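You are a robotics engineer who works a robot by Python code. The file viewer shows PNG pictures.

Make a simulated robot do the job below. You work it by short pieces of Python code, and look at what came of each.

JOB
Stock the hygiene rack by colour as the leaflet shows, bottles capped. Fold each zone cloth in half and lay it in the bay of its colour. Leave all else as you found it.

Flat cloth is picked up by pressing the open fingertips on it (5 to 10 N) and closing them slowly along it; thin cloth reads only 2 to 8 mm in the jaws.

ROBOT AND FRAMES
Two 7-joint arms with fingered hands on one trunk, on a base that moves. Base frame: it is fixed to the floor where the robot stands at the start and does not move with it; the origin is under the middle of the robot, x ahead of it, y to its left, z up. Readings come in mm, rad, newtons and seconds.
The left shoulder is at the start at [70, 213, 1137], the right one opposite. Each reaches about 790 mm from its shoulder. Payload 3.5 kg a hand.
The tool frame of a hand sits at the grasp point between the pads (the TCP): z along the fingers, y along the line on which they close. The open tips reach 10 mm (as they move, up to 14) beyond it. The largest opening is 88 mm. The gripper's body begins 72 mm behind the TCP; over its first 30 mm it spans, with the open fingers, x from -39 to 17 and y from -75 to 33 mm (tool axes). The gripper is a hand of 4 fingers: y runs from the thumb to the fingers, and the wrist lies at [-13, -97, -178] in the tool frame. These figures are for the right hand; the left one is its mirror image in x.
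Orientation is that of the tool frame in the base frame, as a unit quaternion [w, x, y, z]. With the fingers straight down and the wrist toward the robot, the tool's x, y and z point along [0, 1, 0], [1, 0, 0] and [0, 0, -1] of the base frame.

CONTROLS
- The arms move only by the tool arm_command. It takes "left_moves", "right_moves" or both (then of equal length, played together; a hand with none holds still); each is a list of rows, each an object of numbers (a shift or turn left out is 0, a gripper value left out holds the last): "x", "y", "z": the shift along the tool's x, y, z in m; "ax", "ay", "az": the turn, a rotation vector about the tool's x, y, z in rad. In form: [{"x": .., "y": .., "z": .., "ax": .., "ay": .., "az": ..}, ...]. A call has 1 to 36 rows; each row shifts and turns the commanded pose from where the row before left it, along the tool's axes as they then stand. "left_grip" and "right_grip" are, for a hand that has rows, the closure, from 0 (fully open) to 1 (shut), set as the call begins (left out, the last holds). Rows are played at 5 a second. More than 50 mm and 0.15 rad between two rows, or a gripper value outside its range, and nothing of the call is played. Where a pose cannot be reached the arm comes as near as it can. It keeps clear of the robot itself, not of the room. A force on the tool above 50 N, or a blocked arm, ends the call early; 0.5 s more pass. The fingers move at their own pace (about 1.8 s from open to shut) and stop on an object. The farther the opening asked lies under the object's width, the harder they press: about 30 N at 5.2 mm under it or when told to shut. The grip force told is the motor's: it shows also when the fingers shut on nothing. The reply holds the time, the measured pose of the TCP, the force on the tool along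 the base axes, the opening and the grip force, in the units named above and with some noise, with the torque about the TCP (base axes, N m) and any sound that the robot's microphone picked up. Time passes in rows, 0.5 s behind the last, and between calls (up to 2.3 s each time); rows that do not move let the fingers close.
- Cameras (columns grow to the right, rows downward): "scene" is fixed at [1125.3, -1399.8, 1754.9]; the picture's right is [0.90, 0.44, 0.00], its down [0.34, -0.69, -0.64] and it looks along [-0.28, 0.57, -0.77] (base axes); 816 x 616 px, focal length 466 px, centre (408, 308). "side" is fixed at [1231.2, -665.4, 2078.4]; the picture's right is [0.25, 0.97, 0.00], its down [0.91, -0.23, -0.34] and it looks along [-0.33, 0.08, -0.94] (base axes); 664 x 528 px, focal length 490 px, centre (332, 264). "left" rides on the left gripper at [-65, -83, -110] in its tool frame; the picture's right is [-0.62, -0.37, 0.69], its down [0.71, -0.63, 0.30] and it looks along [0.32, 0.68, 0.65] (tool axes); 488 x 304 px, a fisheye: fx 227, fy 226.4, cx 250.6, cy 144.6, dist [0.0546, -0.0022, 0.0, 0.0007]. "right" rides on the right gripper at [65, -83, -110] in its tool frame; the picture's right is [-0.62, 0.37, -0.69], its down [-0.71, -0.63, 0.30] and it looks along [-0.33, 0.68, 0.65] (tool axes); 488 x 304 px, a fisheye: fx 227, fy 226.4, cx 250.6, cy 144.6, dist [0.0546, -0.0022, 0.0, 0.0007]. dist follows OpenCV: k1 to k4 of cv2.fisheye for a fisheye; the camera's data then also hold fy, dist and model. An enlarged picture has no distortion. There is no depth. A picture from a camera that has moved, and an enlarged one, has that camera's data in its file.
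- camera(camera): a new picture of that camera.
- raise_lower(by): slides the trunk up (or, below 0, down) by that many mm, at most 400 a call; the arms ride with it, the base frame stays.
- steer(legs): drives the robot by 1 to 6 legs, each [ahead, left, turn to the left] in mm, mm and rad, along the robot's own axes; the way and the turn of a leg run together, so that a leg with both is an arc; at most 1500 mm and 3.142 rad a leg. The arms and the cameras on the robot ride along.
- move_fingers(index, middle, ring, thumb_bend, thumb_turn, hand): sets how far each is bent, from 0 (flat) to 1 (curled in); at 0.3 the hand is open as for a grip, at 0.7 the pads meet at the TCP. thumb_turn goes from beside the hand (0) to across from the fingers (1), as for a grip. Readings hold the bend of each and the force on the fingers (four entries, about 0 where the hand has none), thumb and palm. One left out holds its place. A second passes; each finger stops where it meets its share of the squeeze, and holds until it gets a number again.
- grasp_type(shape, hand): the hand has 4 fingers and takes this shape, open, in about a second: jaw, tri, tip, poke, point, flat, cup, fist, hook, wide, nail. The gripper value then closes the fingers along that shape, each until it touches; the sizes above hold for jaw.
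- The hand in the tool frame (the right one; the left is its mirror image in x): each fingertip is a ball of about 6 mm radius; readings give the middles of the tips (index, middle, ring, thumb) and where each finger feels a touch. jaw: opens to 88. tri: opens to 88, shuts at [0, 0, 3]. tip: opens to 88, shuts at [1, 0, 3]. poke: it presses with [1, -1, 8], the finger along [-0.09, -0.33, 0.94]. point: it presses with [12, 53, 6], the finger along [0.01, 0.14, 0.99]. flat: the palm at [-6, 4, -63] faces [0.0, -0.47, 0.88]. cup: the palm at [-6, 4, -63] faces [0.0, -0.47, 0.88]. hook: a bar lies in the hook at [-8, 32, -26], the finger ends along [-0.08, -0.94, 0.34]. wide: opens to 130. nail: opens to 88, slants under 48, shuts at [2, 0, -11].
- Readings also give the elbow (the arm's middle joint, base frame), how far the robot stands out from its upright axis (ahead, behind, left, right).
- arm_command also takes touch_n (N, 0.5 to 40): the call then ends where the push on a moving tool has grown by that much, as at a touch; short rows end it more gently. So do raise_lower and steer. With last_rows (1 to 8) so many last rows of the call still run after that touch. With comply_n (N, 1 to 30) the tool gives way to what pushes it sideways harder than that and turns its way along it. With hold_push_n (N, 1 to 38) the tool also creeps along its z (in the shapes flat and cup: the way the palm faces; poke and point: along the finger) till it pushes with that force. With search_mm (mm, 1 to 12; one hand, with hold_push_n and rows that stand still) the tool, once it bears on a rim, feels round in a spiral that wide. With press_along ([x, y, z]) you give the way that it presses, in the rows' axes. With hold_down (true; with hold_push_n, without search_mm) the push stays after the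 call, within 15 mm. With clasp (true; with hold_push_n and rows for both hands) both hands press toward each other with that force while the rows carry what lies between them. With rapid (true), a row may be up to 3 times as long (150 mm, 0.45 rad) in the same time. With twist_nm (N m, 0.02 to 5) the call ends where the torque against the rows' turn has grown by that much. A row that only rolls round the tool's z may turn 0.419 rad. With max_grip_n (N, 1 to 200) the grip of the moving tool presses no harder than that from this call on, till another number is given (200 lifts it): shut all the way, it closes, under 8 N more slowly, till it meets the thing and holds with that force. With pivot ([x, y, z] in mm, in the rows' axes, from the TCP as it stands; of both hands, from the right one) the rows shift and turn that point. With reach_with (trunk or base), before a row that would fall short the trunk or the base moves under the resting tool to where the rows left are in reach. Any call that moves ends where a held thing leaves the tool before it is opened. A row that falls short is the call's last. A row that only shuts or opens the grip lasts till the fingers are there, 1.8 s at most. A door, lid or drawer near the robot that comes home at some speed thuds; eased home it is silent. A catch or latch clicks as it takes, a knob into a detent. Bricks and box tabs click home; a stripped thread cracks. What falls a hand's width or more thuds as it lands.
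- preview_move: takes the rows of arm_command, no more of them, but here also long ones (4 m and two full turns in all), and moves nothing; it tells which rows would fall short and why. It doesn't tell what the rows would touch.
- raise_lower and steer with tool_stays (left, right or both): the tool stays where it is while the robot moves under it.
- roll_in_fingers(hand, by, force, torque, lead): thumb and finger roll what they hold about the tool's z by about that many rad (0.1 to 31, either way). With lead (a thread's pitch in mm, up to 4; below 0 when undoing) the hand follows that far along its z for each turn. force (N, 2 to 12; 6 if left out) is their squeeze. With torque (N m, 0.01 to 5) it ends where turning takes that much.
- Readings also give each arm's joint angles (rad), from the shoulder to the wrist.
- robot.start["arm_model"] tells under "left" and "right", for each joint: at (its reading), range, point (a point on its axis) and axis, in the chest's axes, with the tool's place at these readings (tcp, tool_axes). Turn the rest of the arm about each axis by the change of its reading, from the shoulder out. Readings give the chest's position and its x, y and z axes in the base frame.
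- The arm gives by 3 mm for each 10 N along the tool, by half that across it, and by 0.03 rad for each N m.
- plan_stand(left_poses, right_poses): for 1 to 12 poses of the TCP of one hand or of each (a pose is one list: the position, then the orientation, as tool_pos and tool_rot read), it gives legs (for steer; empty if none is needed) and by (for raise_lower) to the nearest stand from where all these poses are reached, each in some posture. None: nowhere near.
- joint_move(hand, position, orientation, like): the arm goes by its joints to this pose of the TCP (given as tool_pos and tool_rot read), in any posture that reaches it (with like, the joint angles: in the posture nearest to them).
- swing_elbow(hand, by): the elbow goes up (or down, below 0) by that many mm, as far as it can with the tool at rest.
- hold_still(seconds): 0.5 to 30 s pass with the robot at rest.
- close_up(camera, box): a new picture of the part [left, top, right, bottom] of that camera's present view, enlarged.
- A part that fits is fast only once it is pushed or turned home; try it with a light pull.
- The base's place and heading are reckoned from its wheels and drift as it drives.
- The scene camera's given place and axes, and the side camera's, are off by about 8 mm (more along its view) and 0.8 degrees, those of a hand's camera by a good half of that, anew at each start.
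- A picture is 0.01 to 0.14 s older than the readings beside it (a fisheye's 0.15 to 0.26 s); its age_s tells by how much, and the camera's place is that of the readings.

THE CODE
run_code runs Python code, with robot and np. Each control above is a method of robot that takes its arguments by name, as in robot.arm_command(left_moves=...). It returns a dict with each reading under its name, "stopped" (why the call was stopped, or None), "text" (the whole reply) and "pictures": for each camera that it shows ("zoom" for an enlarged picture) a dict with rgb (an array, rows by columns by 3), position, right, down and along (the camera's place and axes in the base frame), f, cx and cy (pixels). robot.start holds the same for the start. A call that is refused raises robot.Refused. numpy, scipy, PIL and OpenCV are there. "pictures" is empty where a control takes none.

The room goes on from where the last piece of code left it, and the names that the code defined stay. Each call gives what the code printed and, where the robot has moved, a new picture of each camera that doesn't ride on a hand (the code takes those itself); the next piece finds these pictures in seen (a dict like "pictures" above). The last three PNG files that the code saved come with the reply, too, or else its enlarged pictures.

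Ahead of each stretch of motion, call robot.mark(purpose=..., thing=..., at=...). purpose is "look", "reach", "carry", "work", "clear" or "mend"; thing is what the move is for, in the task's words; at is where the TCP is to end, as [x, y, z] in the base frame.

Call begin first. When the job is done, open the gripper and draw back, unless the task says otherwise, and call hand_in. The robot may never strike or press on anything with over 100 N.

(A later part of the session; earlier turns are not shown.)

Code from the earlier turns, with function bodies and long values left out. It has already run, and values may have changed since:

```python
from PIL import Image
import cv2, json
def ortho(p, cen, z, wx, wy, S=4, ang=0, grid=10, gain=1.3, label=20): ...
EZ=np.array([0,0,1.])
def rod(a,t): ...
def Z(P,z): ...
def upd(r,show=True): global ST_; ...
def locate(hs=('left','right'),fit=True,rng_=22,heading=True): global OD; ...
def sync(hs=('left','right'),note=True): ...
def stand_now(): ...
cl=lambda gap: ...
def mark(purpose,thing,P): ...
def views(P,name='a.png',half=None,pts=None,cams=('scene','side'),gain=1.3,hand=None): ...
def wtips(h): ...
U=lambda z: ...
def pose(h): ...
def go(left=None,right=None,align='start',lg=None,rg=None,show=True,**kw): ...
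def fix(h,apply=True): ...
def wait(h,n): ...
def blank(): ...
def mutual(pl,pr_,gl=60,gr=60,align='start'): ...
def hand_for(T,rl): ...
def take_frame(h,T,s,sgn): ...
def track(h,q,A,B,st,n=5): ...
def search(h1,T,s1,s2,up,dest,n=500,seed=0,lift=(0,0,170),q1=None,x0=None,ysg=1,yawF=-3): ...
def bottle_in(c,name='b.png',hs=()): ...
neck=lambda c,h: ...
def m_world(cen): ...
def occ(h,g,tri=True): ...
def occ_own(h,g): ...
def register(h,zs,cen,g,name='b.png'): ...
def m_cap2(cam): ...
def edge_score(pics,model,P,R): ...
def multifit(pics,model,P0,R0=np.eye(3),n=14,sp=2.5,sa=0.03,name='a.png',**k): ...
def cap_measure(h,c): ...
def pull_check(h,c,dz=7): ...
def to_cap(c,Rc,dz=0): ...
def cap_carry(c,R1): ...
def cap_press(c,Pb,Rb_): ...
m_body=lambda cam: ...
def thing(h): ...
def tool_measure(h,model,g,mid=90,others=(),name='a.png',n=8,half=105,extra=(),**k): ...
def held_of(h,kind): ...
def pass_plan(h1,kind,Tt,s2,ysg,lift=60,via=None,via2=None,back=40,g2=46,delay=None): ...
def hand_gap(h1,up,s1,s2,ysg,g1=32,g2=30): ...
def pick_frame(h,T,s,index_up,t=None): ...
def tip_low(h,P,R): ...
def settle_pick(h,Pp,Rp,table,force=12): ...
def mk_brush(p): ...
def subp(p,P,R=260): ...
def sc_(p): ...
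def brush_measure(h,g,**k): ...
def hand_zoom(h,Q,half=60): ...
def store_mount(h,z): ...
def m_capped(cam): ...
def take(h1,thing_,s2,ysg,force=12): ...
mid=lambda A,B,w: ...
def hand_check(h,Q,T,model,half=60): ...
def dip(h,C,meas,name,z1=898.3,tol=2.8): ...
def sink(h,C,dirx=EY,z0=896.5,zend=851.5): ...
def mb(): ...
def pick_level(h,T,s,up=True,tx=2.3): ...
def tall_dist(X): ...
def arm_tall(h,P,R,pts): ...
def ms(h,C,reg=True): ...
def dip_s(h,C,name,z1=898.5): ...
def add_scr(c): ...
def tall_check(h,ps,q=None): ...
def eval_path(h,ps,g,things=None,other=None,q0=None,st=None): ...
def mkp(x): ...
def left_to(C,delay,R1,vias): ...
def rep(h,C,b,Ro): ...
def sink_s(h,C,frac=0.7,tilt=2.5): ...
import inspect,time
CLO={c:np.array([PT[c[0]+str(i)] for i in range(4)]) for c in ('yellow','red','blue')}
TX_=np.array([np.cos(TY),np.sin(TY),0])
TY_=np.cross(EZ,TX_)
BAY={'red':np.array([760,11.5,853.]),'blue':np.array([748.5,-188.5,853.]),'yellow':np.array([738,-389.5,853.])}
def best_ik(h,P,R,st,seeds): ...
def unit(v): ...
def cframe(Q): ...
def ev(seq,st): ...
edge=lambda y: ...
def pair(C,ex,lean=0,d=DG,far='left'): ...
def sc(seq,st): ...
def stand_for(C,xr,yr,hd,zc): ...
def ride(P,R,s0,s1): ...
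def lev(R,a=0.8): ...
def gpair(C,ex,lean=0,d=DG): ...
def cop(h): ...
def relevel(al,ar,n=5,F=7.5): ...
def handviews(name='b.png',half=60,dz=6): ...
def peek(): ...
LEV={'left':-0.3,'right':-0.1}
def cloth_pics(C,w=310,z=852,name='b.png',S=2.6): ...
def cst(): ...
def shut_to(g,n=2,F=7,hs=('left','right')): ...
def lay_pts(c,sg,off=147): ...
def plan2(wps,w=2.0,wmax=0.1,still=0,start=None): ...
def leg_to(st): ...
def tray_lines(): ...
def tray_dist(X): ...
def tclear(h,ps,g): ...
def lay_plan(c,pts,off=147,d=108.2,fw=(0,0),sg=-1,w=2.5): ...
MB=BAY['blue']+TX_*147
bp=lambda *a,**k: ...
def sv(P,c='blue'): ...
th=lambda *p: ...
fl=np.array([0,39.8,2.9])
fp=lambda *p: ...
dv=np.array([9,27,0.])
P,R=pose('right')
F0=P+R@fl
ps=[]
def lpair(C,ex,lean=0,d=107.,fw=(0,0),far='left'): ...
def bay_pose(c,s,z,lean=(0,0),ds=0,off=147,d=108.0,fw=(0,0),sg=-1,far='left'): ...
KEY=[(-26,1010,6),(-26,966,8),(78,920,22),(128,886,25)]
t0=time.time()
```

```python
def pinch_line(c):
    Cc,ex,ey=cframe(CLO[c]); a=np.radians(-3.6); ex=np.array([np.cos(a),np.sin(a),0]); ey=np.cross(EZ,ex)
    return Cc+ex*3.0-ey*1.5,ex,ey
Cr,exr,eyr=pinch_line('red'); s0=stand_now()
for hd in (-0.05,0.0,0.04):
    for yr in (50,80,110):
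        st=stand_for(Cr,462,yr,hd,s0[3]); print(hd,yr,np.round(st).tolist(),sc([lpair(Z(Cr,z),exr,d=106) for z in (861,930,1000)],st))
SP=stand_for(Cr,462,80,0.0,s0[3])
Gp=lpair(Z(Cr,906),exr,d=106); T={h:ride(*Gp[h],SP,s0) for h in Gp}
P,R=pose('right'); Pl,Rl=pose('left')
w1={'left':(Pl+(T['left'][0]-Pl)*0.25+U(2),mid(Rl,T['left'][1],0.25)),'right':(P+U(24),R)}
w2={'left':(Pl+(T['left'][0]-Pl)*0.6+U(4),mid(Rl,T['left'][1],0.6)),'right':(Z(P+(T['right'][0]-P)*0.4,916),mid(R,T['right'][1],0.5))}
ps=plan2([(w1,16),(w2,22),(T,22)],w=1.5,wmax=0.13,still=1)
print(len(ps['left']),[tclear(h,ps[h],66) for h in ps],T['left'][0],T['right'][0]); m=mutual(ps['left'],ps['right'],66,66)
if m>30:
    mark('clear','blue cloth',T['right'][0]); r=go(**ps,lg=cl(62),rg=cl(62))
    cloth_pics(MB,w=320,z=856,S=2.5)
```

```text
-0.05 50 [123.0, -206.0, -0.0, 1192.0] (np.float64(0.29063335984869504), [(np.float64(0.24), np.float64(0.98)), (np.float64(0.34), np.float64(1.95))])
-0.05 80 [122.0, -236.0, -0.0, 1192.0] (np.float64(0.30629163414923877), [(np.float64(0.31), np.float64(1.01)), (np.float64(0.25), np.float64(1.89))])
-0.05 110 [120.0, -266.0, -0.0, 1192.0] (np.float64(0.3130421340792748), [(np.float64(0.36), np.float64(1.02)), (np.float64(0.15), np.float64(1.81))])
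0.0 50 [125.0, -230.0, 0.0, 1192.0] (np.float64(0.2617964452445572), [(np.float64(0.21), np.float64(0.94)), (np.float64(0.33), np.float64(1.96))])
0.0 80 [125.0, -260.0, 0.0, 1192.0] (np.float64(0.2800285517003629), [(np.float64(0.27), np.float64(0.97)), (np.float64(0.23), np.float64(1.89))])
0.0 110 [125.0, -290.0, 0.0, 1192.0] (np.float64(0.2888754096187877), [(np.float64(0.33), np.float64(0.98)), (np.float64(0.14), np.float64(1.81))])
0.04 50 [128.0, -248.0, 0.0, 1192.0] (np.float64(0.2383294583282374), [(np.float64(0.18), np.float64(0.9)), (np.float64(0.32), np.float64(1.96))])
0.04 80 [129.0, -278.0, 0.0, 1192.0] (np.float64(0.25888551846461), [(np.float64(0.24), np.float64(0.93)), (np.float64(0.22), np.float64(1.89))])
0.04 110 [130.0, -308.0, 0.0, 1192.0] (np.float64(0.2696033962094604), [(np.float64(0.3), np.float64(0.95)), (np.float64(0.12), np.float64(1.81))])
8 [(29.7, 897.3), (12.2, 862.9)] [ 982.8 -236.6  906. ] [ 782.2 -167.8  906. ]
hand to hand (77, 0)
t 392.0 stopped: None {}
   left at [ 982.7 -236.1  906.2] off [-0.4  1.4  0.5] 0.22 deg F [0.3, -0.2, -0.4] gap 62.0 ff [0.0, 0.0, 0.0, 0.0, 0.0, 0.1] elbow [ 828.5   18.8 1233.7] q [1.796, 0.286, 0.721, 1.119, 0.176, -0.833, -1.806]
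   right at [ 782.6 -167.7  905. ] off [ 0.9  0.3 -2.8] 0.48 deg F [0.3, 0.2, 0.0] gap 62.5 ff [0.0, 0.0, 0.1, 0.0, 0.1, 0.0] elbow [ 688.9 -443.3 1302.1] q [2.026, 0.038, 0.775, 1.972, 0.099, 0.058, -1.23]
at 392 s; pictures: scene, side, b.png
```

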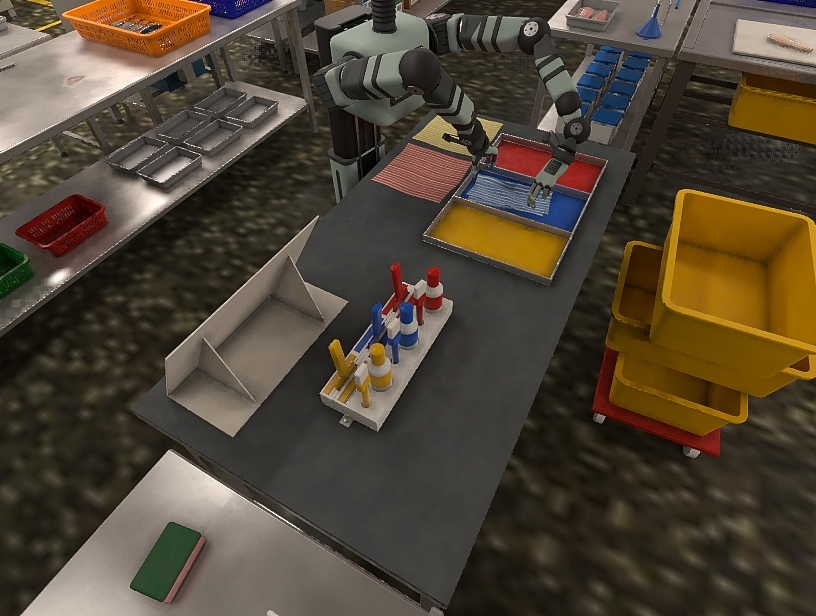

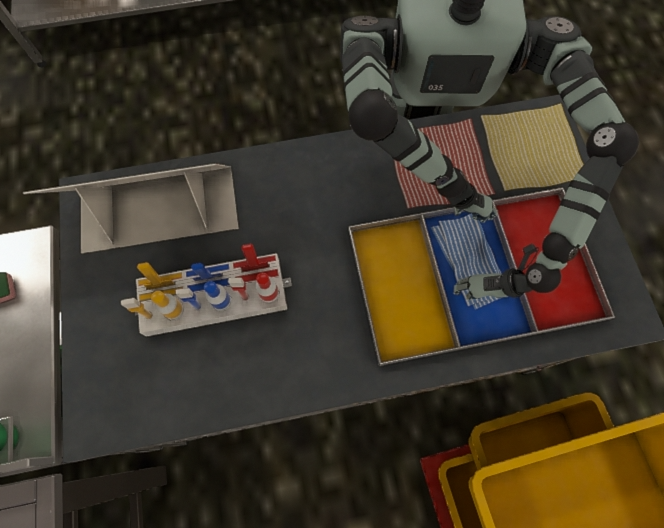

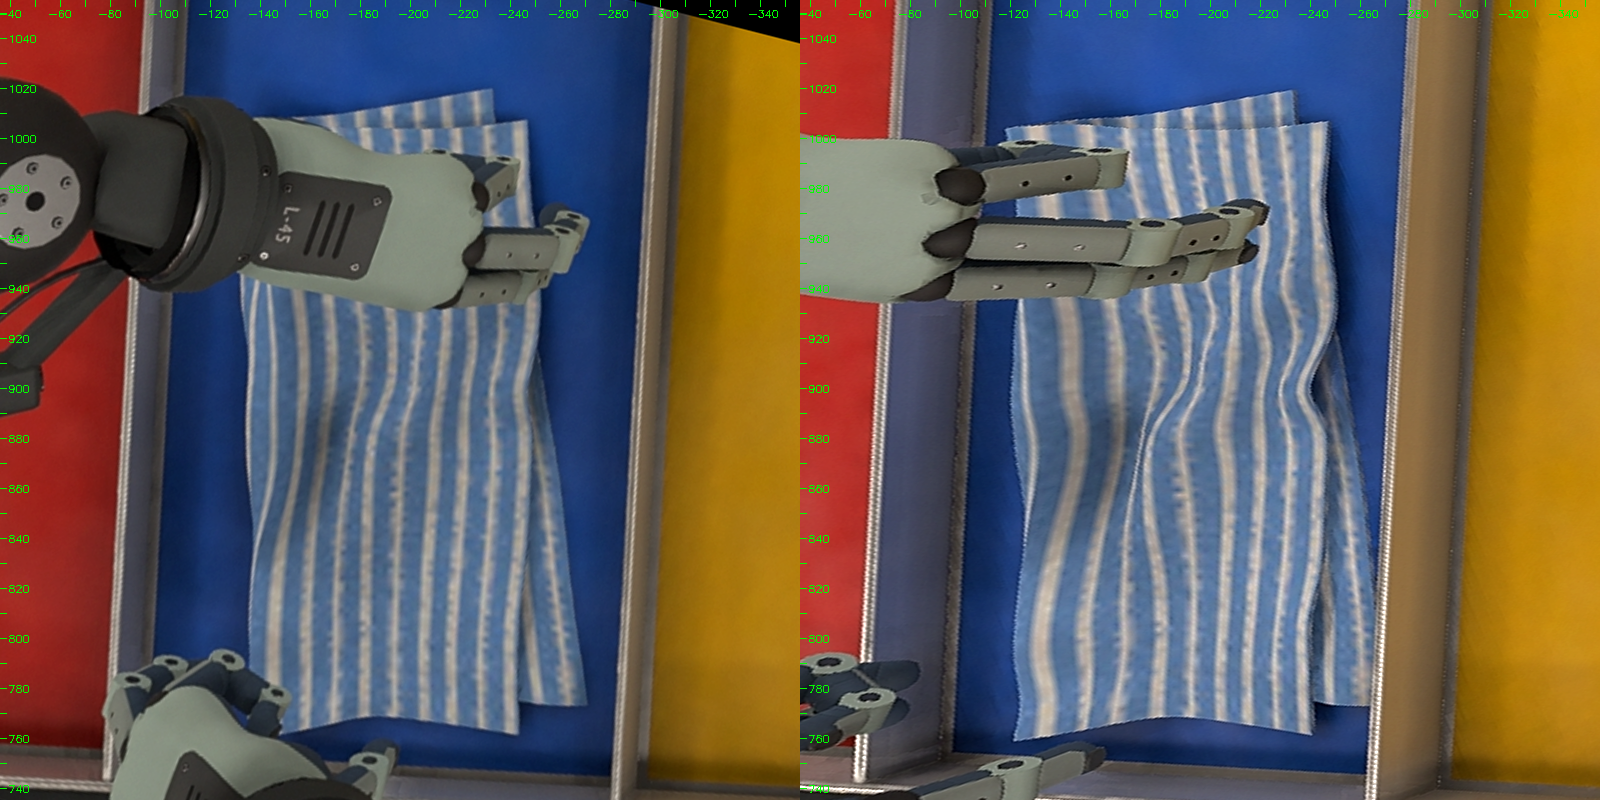

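```python
L=leg_to(SP); print(L)
mark('reach','red cloth',Z(Gp['left'][0],861))
r=upd(robot.steer(legs=[L])); sync(); print(stand_now(),SP)
HB={'left':np.zeros(3),'right':np.zeros(3)}
locate(); locate(rng_=12); fix('left'); fix('right')
for h in ('left','right'): print(h,pose(h)[0],Gp[h][0])
def hand_ortho(h,C,w=150,z=852.,S=5):
    zz=hand_zoom(h,Z(C,z),110); return ortho(zz,C[:2],z,w,w,S=S)
cloth_pics(Cr,w=310,z=852,S=2.6)
Image.fromarray(np.hstack([hand_ortho(h,Gp[h][0]) for h in ('left','right')])).save('v.png')
```

```text
[-275.3963935045667, -139.78841735204625, 0.26752793763794247]
t 394.7 stopped: None
  l [684.8, -188.5, 905.3] F [-0.5, 0.2, -0.7] gap 62.0 grip 0.0 ff [0.0, 0.0, 0.0, 0.1, 0.0, 0.0] q [1.796, 0.286, 0.721, 1.119, 0.176, -0.833, -1.805]
  r [473.8, -174.4, 902.1] F [0.6, 0.5, 0.4] gap 62.5 grip 0.1 ff [0.0, 0.0, 0.0, 0.0, 0.0, 0.1] q [2.026, 0.037, 0.777, 1.972, 0.101, 0.058, -1.23]
(np.float64(121.94782846671188), np.float64(-258.25070559041467), np.float64(-0.003527937637942449), np.float64(1191.698976696211)) (np.float64(125.39029517389383), np.float64(-259.6255636564017), 0.0, np.float64(1191.598976696211))
left [('side', 0.96, np.float64(0.86)), ('scene', 0.87, np.float64(0.9))] seen-expected [-0.2 -0.6 -0.5] gap 0.0
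right [('side', 0.87, np.float64(0.39))] one view, level shift [-0.5 -0.9  0. ]
OD [6.3 1.8 0.8 1.7] res px [-0.2 -0.4 -0.1 -0.4  0.2  0.7]
left [('side', 0.96, np.float64(0.86)), ('scene', 0.87, np.float64(0.9))] seen-expected [ 0.1  0.1 -0.3] gap 0.02
right [('side', 0.86, np.float64(0.39))] one view, level shift [-0.3  0.1  0. ]
OD [6.  1.9 0.8 1.2] res px [-0.2 -0.3 -0.2 -0.4  0.2  0.7]
left plate [('side', 0.95), ('scene', 0.86)] seen-expected [-0.1  0.2 -0.3] total bias [-0.1  0.2 -0.3]
right plate [('side', 0.87)] seen-expected [-0.3 -0.   0.2] total bias [-0.3 -0.   0.2]
left [ 690.6 -186.1  906.2] [ 693.2 -186.3  906. ]
right [ 478.6 -172.9  902.3] [ 481.6 -173.   906. ]
at 395 s; pictures: scene, side, b.png, v.png
```

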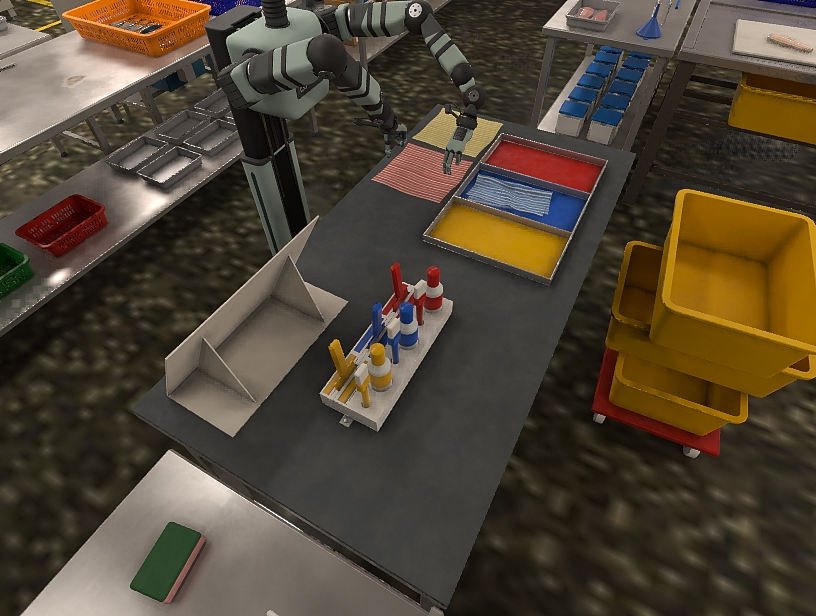

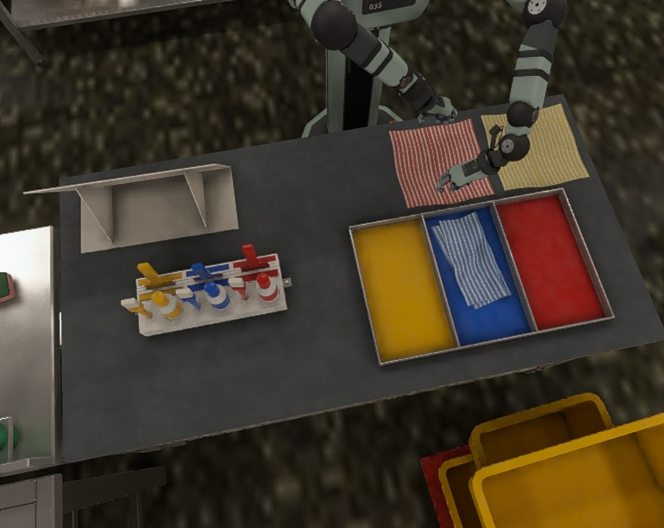

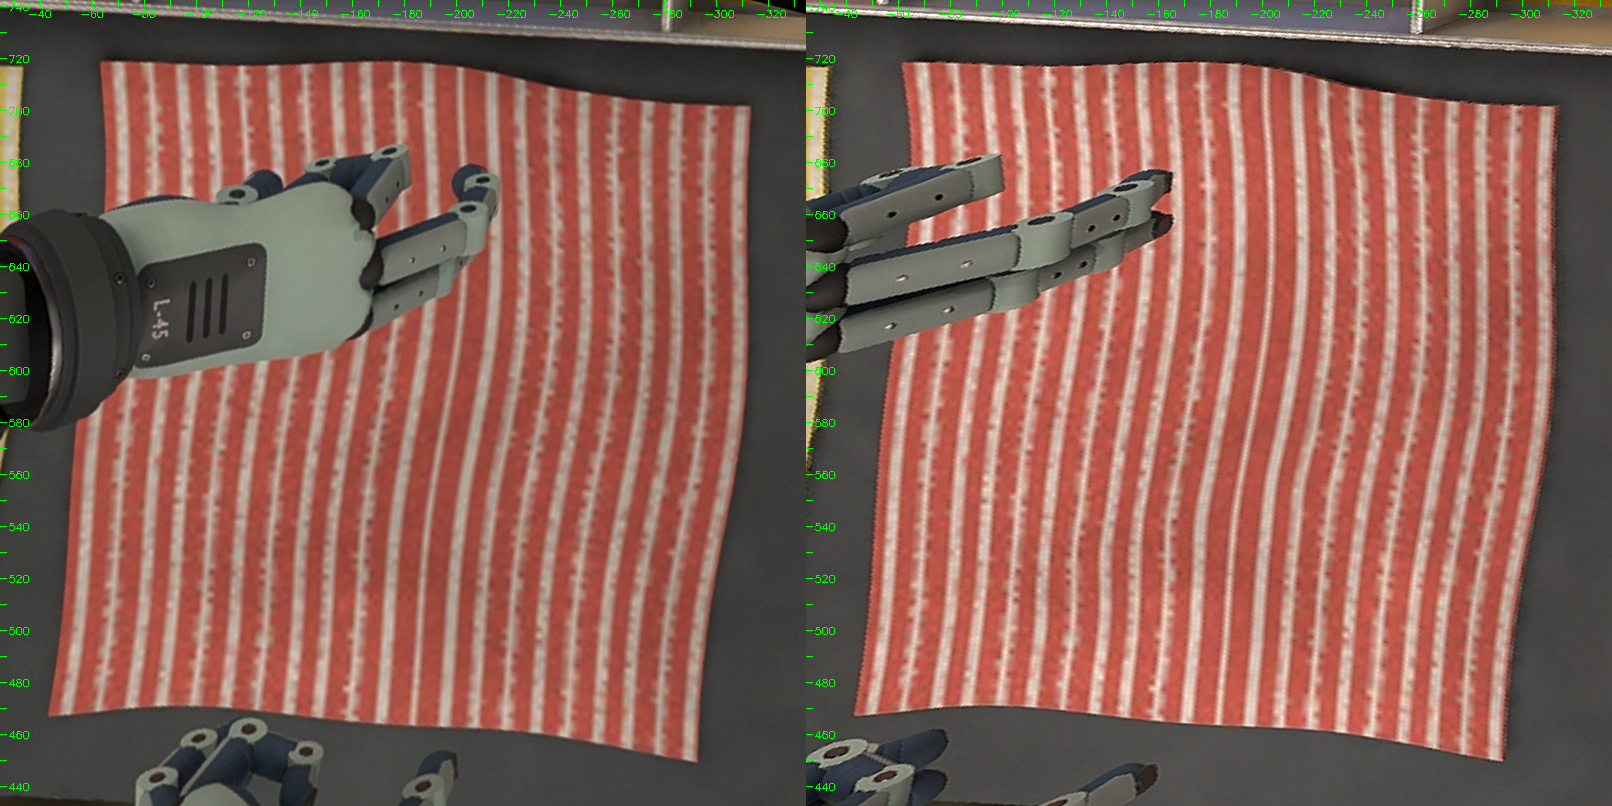

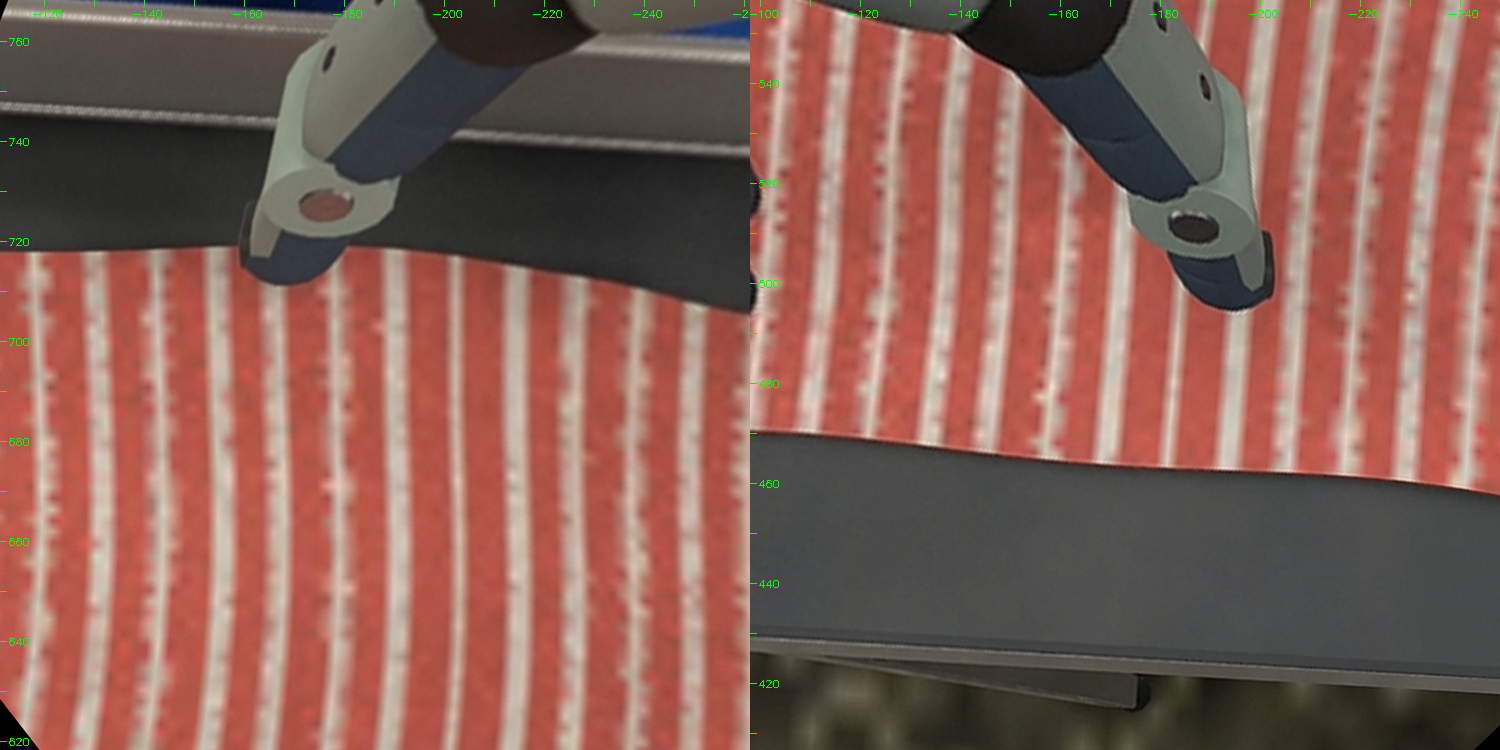

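```python
def press_on(c,F=5.5):
    C_,e_,_=pinch_line(c); G=lpair(Z(C_-e_*1.2,865.5),e_,d=106.8)
    ps=plan2([(G,14)],w=1.5); mark('reach',c+' cloth',Z(G['left'][0],861)); go(**ps)
    r=go(left=wait('left',6),right=wait('right',6),hold_push_n=F); cst(); return r
r=press_on('red'); handviews('v.png',half=75,dz=5)
```

```text
t 396.2 stopped: None {}
   left at [ 692.1 -186.2  865.4] off [-2.   0.2 -0.2] 0.25 deg F [0.1, 0.6, -0.6] gap 62.0 ff [0.1, 0.1, 0.0, 0.0, 0.0, 0.1] elbow [ 478.     6.5 1203.3] q [1.695, 0.253, 0.703, 1.03, 0.131, -0.824, -1.824]
   right at [ 479.4 -172.8  865.7] off [-0.5  0.   0.6] 0.20 deg F [0.7, 0.5, -0.5] gap 62.5 ff [0.0, 0.0, 0.0, 0.1, 0.1, 0.0] elbow [ 468.6 -459.1 1273. ] q [1.923, 0.01, 0.723, 1.915, 0.054, 0.096, -1.302]
t 397.7 stopped: None {}
   left at [ 692.5 -187.2  860.4] off [ 0.5 -1.  -5. ] 0.21 deg F [0.7, 0.8, 5.7] gap 61.4 ff [0.0, 0.0, 0.1, 0.2, 0.1, 0.0] elbow [ 480.5    8.7 1198.2] q [1.677, 0.248, 0.703, 1.012, 0.122, -0.822, -1.826]
   right at [ 480.1 -172.2  861.1] off [ 0.7  0.6 -4.6] 0.22 deg F [0.0, -1.2, 6.1] gap 61.3 ff [0.0, 0.0, 0.0, 0.0, 0.0, 0.0] elbow [ 473.  -456.5 1270. ] q [1.908, 0.007, 0.716, 1.902, 0.045, 0.099, -1.311]
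left meanF [-0.02, 0.23, 3.06] T [-0.09, -0.02, 0.01] cop 29.4 tips [[-6.5, 36.8, 2.1], [7.9, 37.3, 3.6], [-0.5, -37.7, 2.9]] grip 0.1
right meanF [0.17, -0.15, 3.44] T [0.11, -0.03, 0.04] cop 32.0 tips [[6.6, 37.3, 2.1], [-7.3, 37.0, 2.6], [0.3, -38.0, 2.8]] grip 0.1
at 398 s; pictures: scene, side, v.png
```

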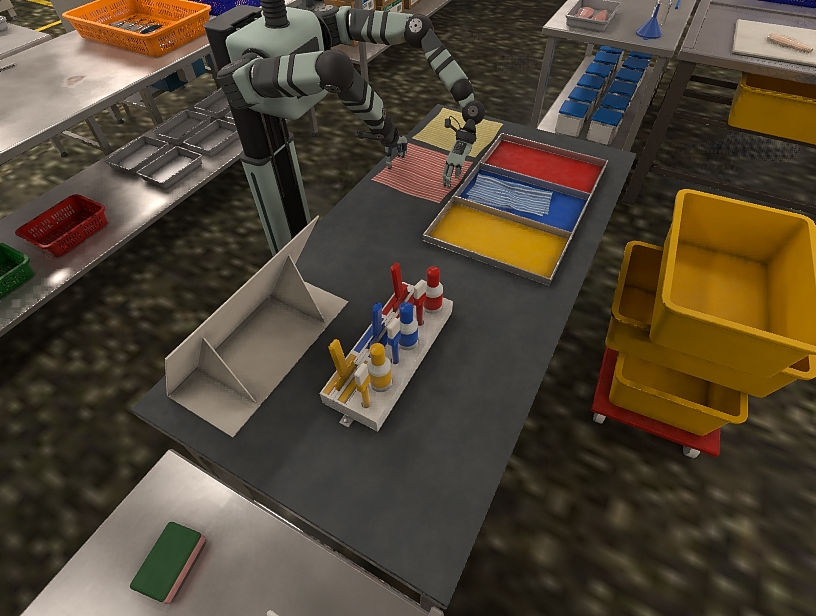

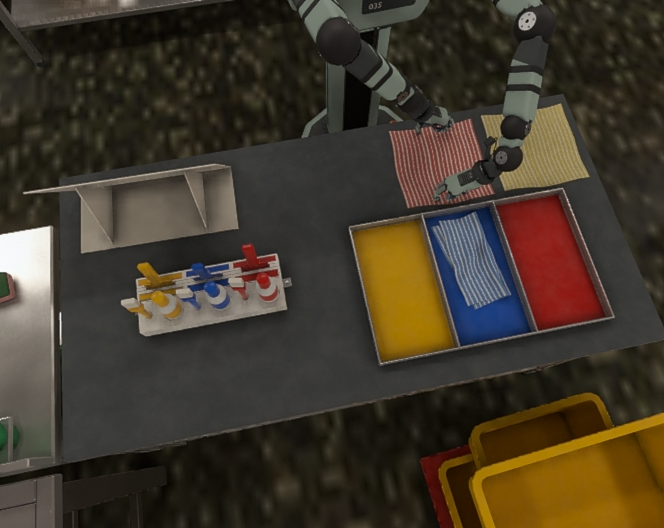

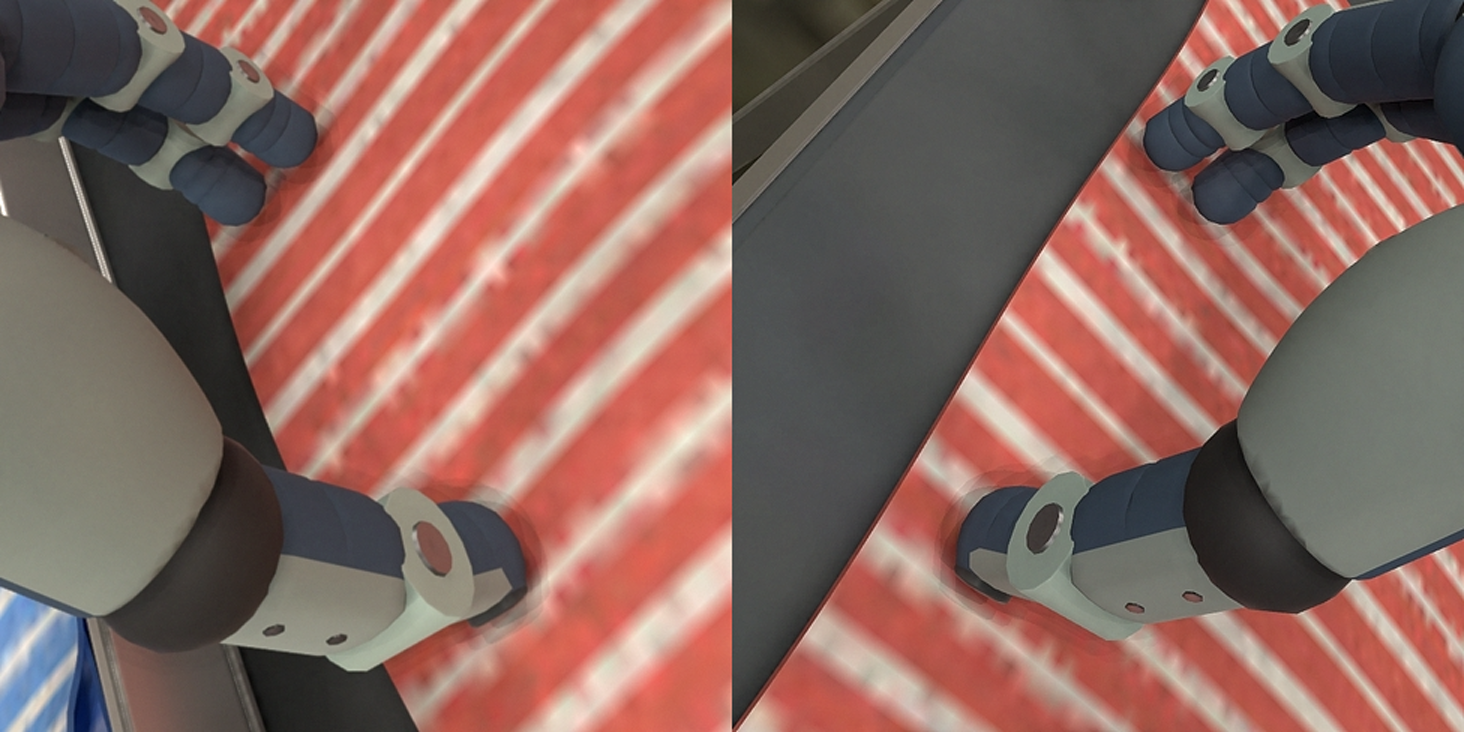

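```python
def shut_to(g,n=2,F=6,lv=(0,0)):
    kw={}
    for h,a in zip(('left','right'),lv):
        P,R=pose(h); kw[h]=[(P,lev(R,a))]*n; LEV[h]+=a; kw[h[0]+'g']=cl(g)
    r=go(**kw,hold_push_n=F); cst(); return r
mark('work','red cloth',pose('left')[0]); r=shut_to(50,n=3,F=5.5,lv=(-0.3,-0.3))
handviews('v.png',half=75,dz=0); views(Z(Cr,870),'a.png',150)
```

```text
t 399.3 stopped: stopped in row 3 (left hand): the held thing left the tool; the commanded pose is now the measured one {'stopped in row 3 (left hand)': 'the held thing left the tool; the commanded pose is now the measured one'}
   left at [ 691.6 -188.5  860.7] off [-1.  -1.3  0.3] 0.25 deg F [-1.0, -0.2, 5.4] gap 55.5 ff [0.0, 0.1, 0.1, 0.1, 0.0, 0.1] elbow [ 480.5    8.7 1198.2] q [1.681, 0.248, 0.703, 1.019, 0.12, -0.815, -1.824]
   right at [ 480.3 -172.6  860.9] off [ 0.2 -0.4 -0.2] 0.16 deg F [0.3, 1.2, 1.4] gap 14.8 ff [0.0, 0.0, 0.0, 0.1, 0.0, 0.1] elbow [ 472.4 -456.6 1267.4] q [1.908, 0.009, 0.716, 1.901, 0.044, 0.099, -1.312]
left meanF [-0.33, -0.14, 5.23] T [-0.01, -0.04, 0.05] cop 1.9 tips [[-7.7, 39.7, 3.1], [7.1, 31.7, 3.0], [0.2, -34.2, 1.7]] grip 0.1
right meanF [0.38, -0.17, 5.15] T [0.03, -0.02, 0.01] cop 5.8 tips [[7.4, 11.4, 2.1], [-7.6, 11.3, 2.6], [0.9, -5.3, 0.3]] grip 7.7
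at 399 s; pictures: scene, side, v.png, a.png
```

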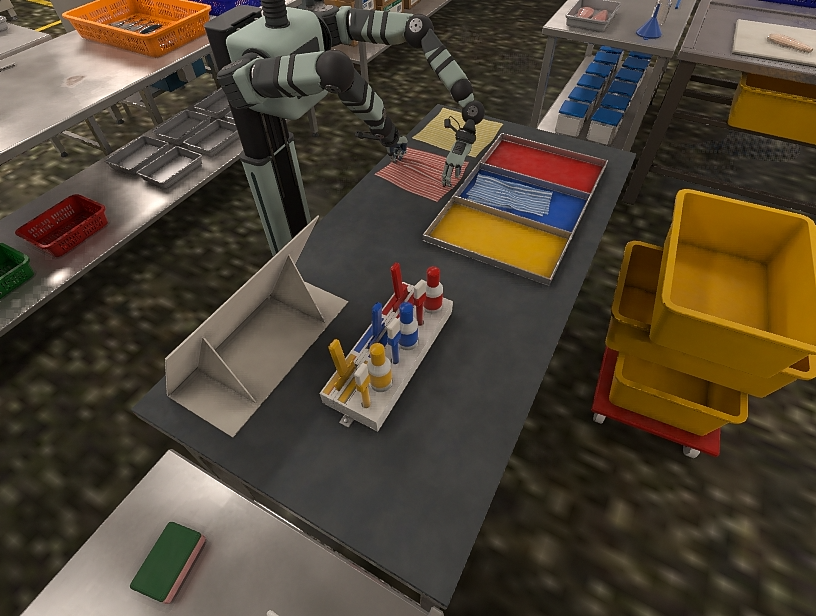

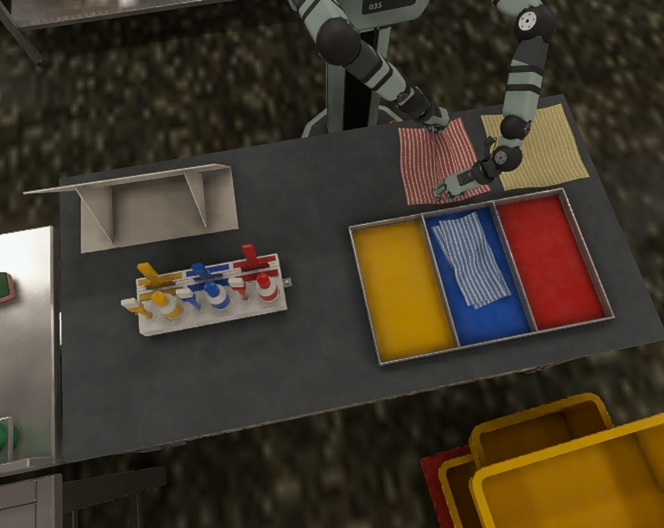

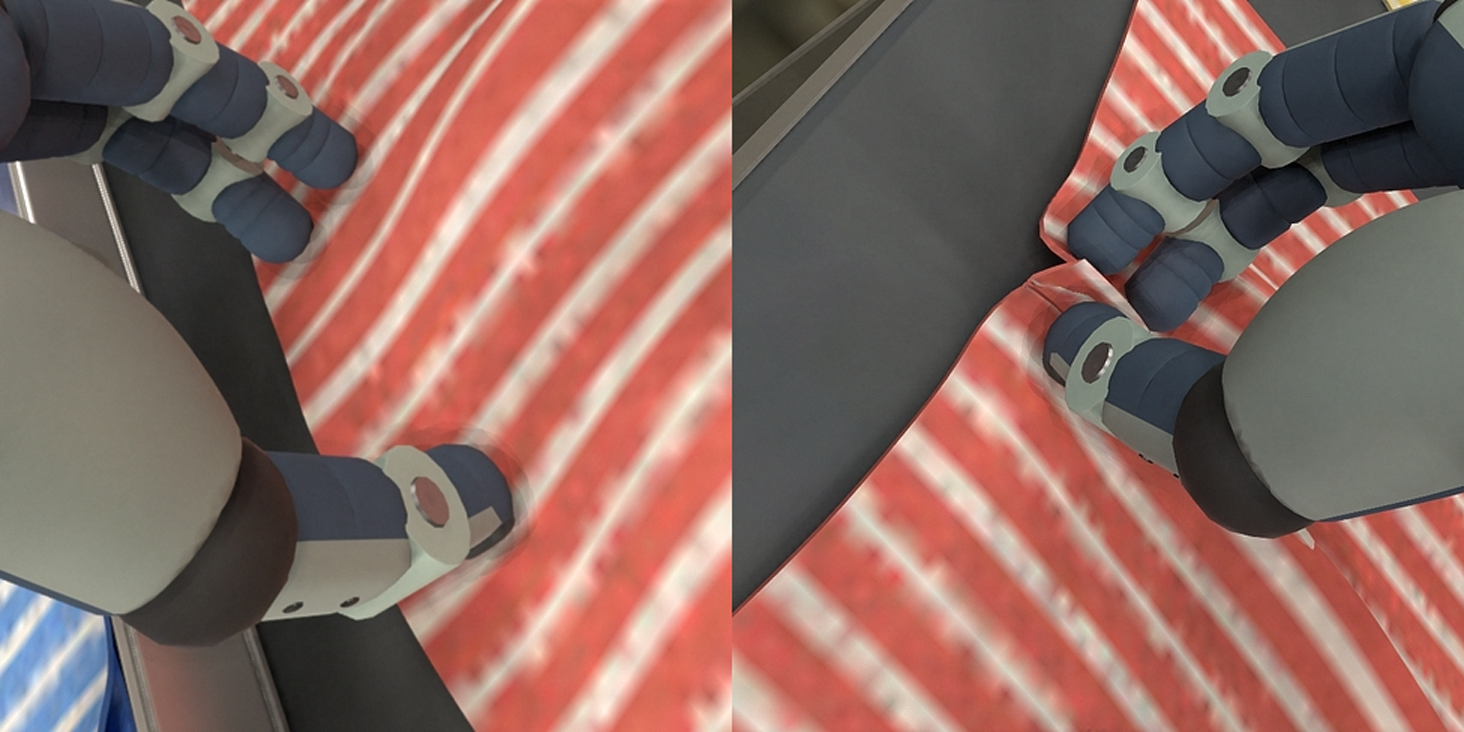

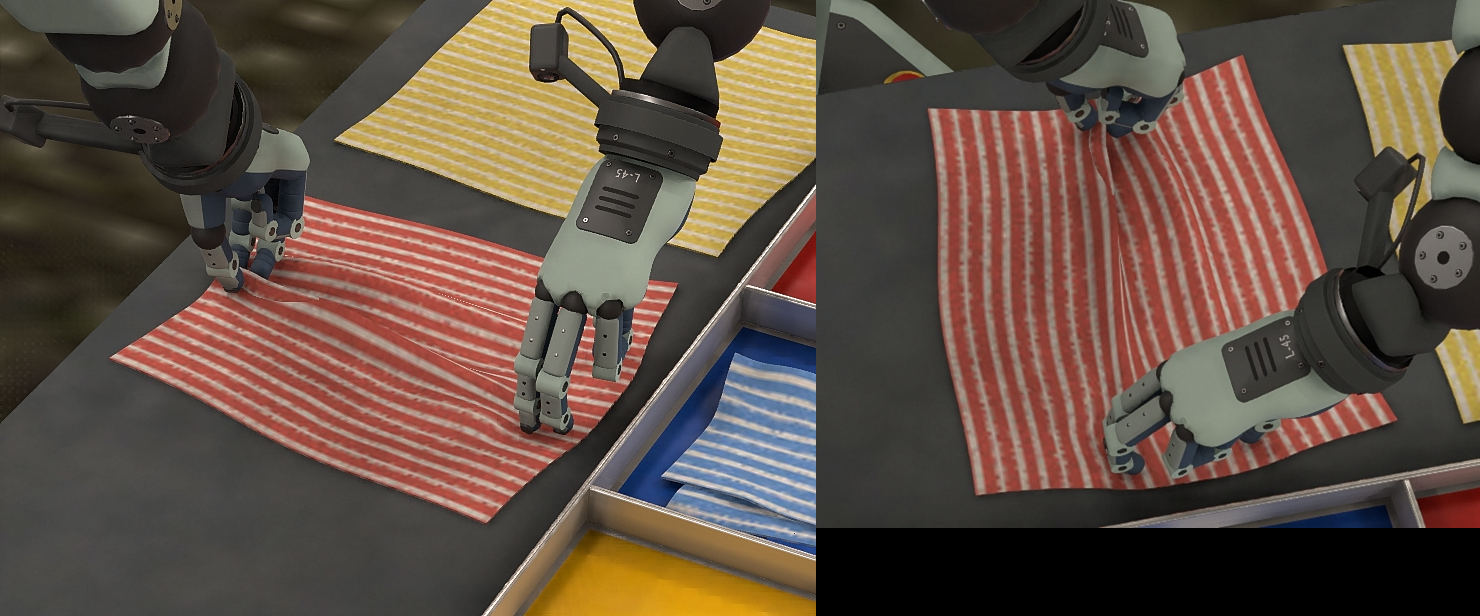

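```python
def pleat_pics(half=34,name='v.png'):
    ims=[]
    for h in ('left','right'):
        z=hand_zoom(h,pose(h)[0]+U(2),half); ims.append(cv2.resize(np.clip(z['rgb']*1.4,0,255).astype(np.uint8),(760,760),interpolation=cv2.INTER_CUBIC))
    Image.fromarray(np.hstack(ims)).save(name)
pleat_pics(); cloth_pics(Cr,w=310,z=852,S=2.6)
```

```text
at 399 s; pictures: v.png, b.png
```

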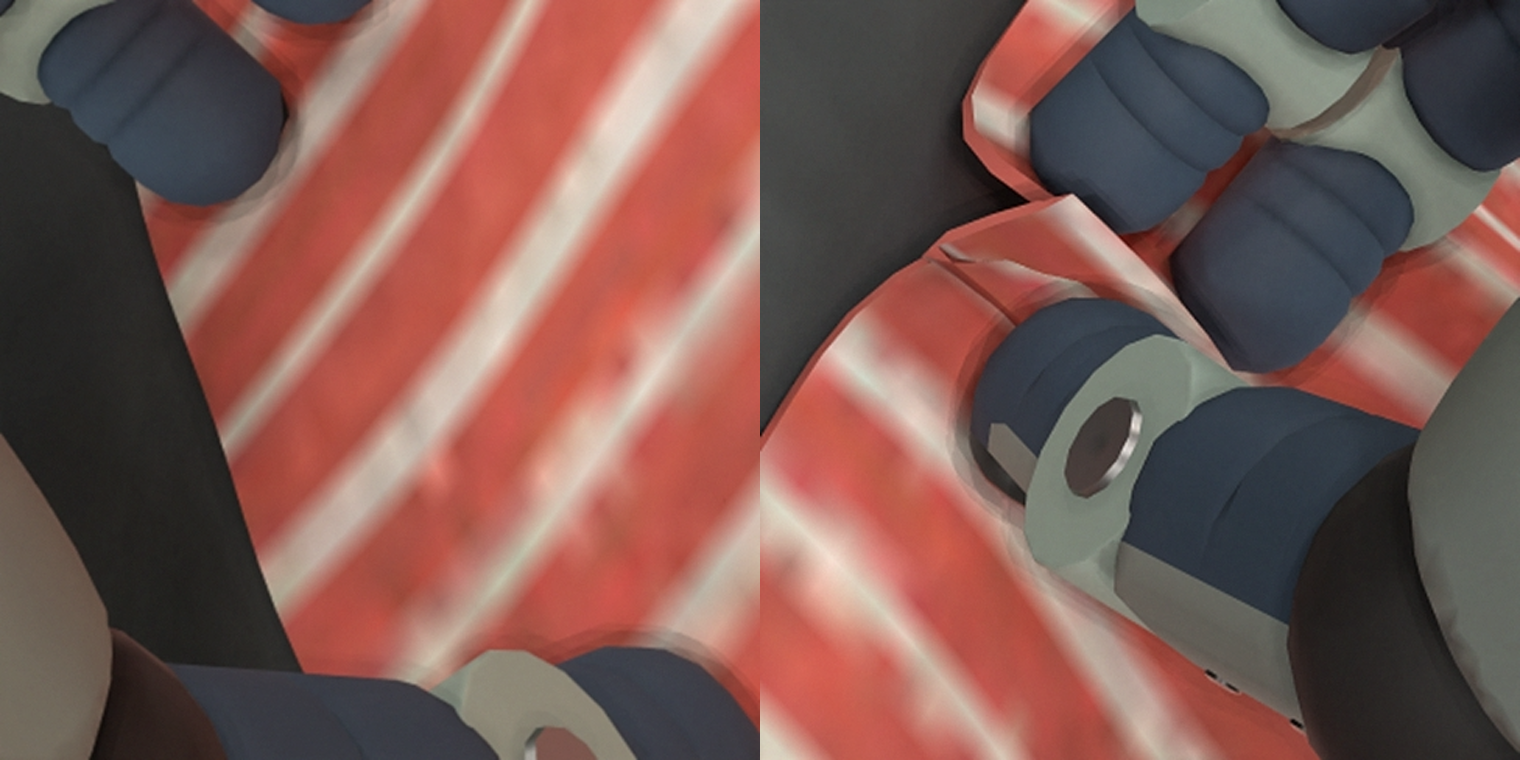

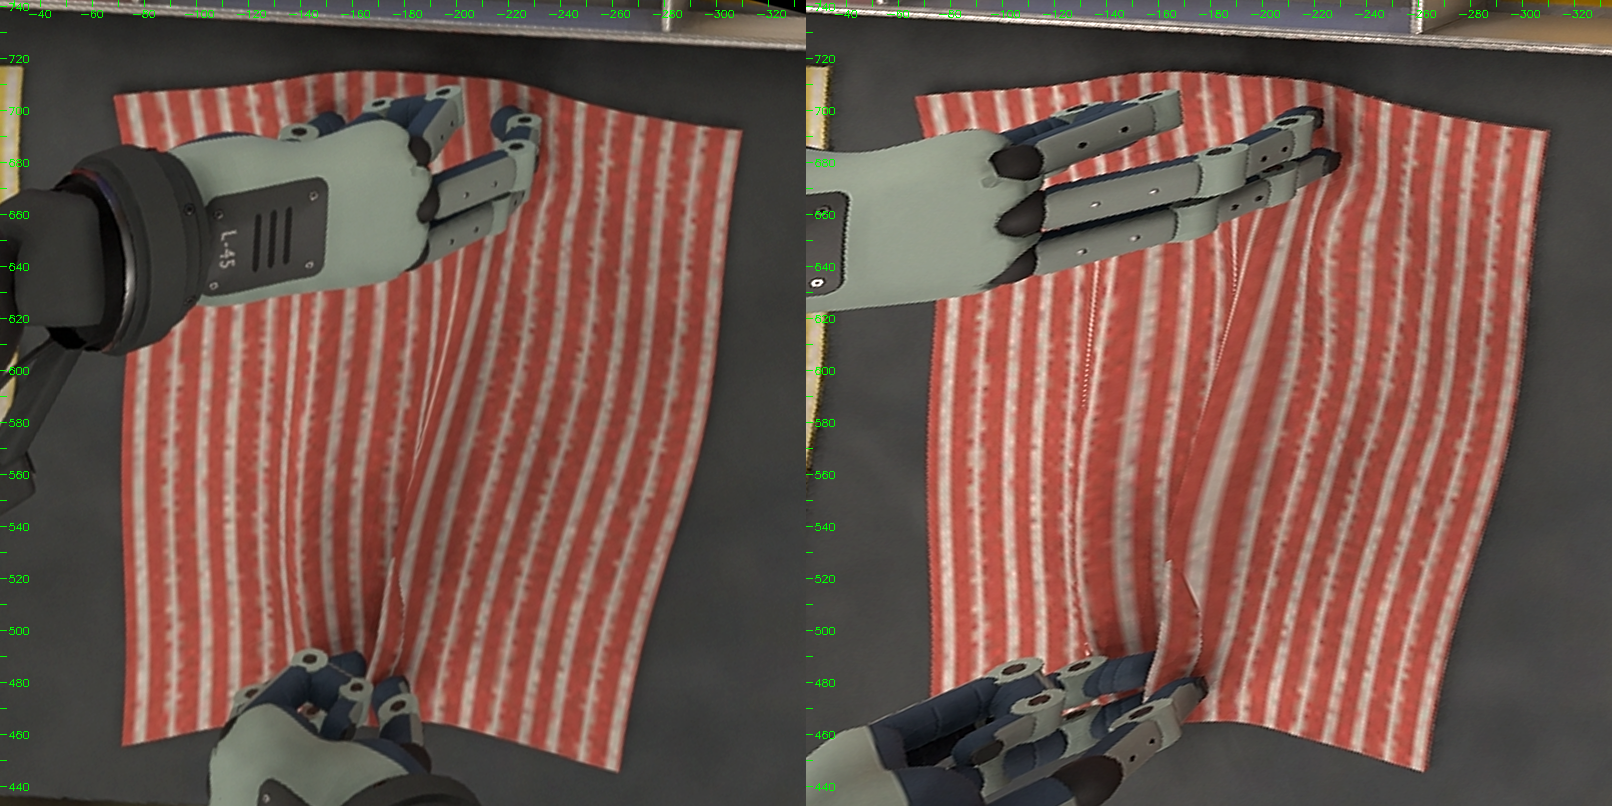

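```python
r=shut_to(0,n=4,F=6)
pleat_pics(half=45); cloth_pics(Cr,w=310,z=852,S=2.6); views(Z(Cr,870),'a.png',150)
```

```text
t 405.1 stopped: None {}
   left at [ 691.9 -189.8  860.7] off [ 0.3 -1.3 -0. ] 0.09 deg F [1.0, 0.5, 5.9] gap 51.6 ff [0.0, 0.0, 0.1, 0.0, 0.1, 0.0] elbow [ 479.4    6.9 1201.6] q [1.682, 0.246, 0.702, 1.021, 0.119, -0.815, -1.822]
   right at [ 481.9 -171.6  862.1] off [1.6 1.1 1.2] 0.23 deg F [4.9, -0.8, 6.0] gap 4.4 ff [0.0, 0.0, 0.1, 0.1, 0.0, 0.0] elbow [ 474.  -456.2 1269.3] q [1.909, 0.009, 0.714, 1.901, 0.044, 0.101, -1.312]
left meanF [-0.25, -0.25, 5.94] T [0.08, -0.03, 0.03] cop -13.5 tips [[-7.6, 31.5, 2.7], [7.2, 31.4, 2.3], [0.3, -32.8, 3.1]] grip 0.0
right meanF [4.05, -0.34, 5.92] T [0.0, -0.01, -0.01] cop 0.0 tips [[8.7, 8.4, 3.8], [-9.3, 7.0, 2.4], [3.1, -3.7, 0.3]] grip 30.3
at 405 s; pictures: scene, side, v.png, b.png, a.png
```

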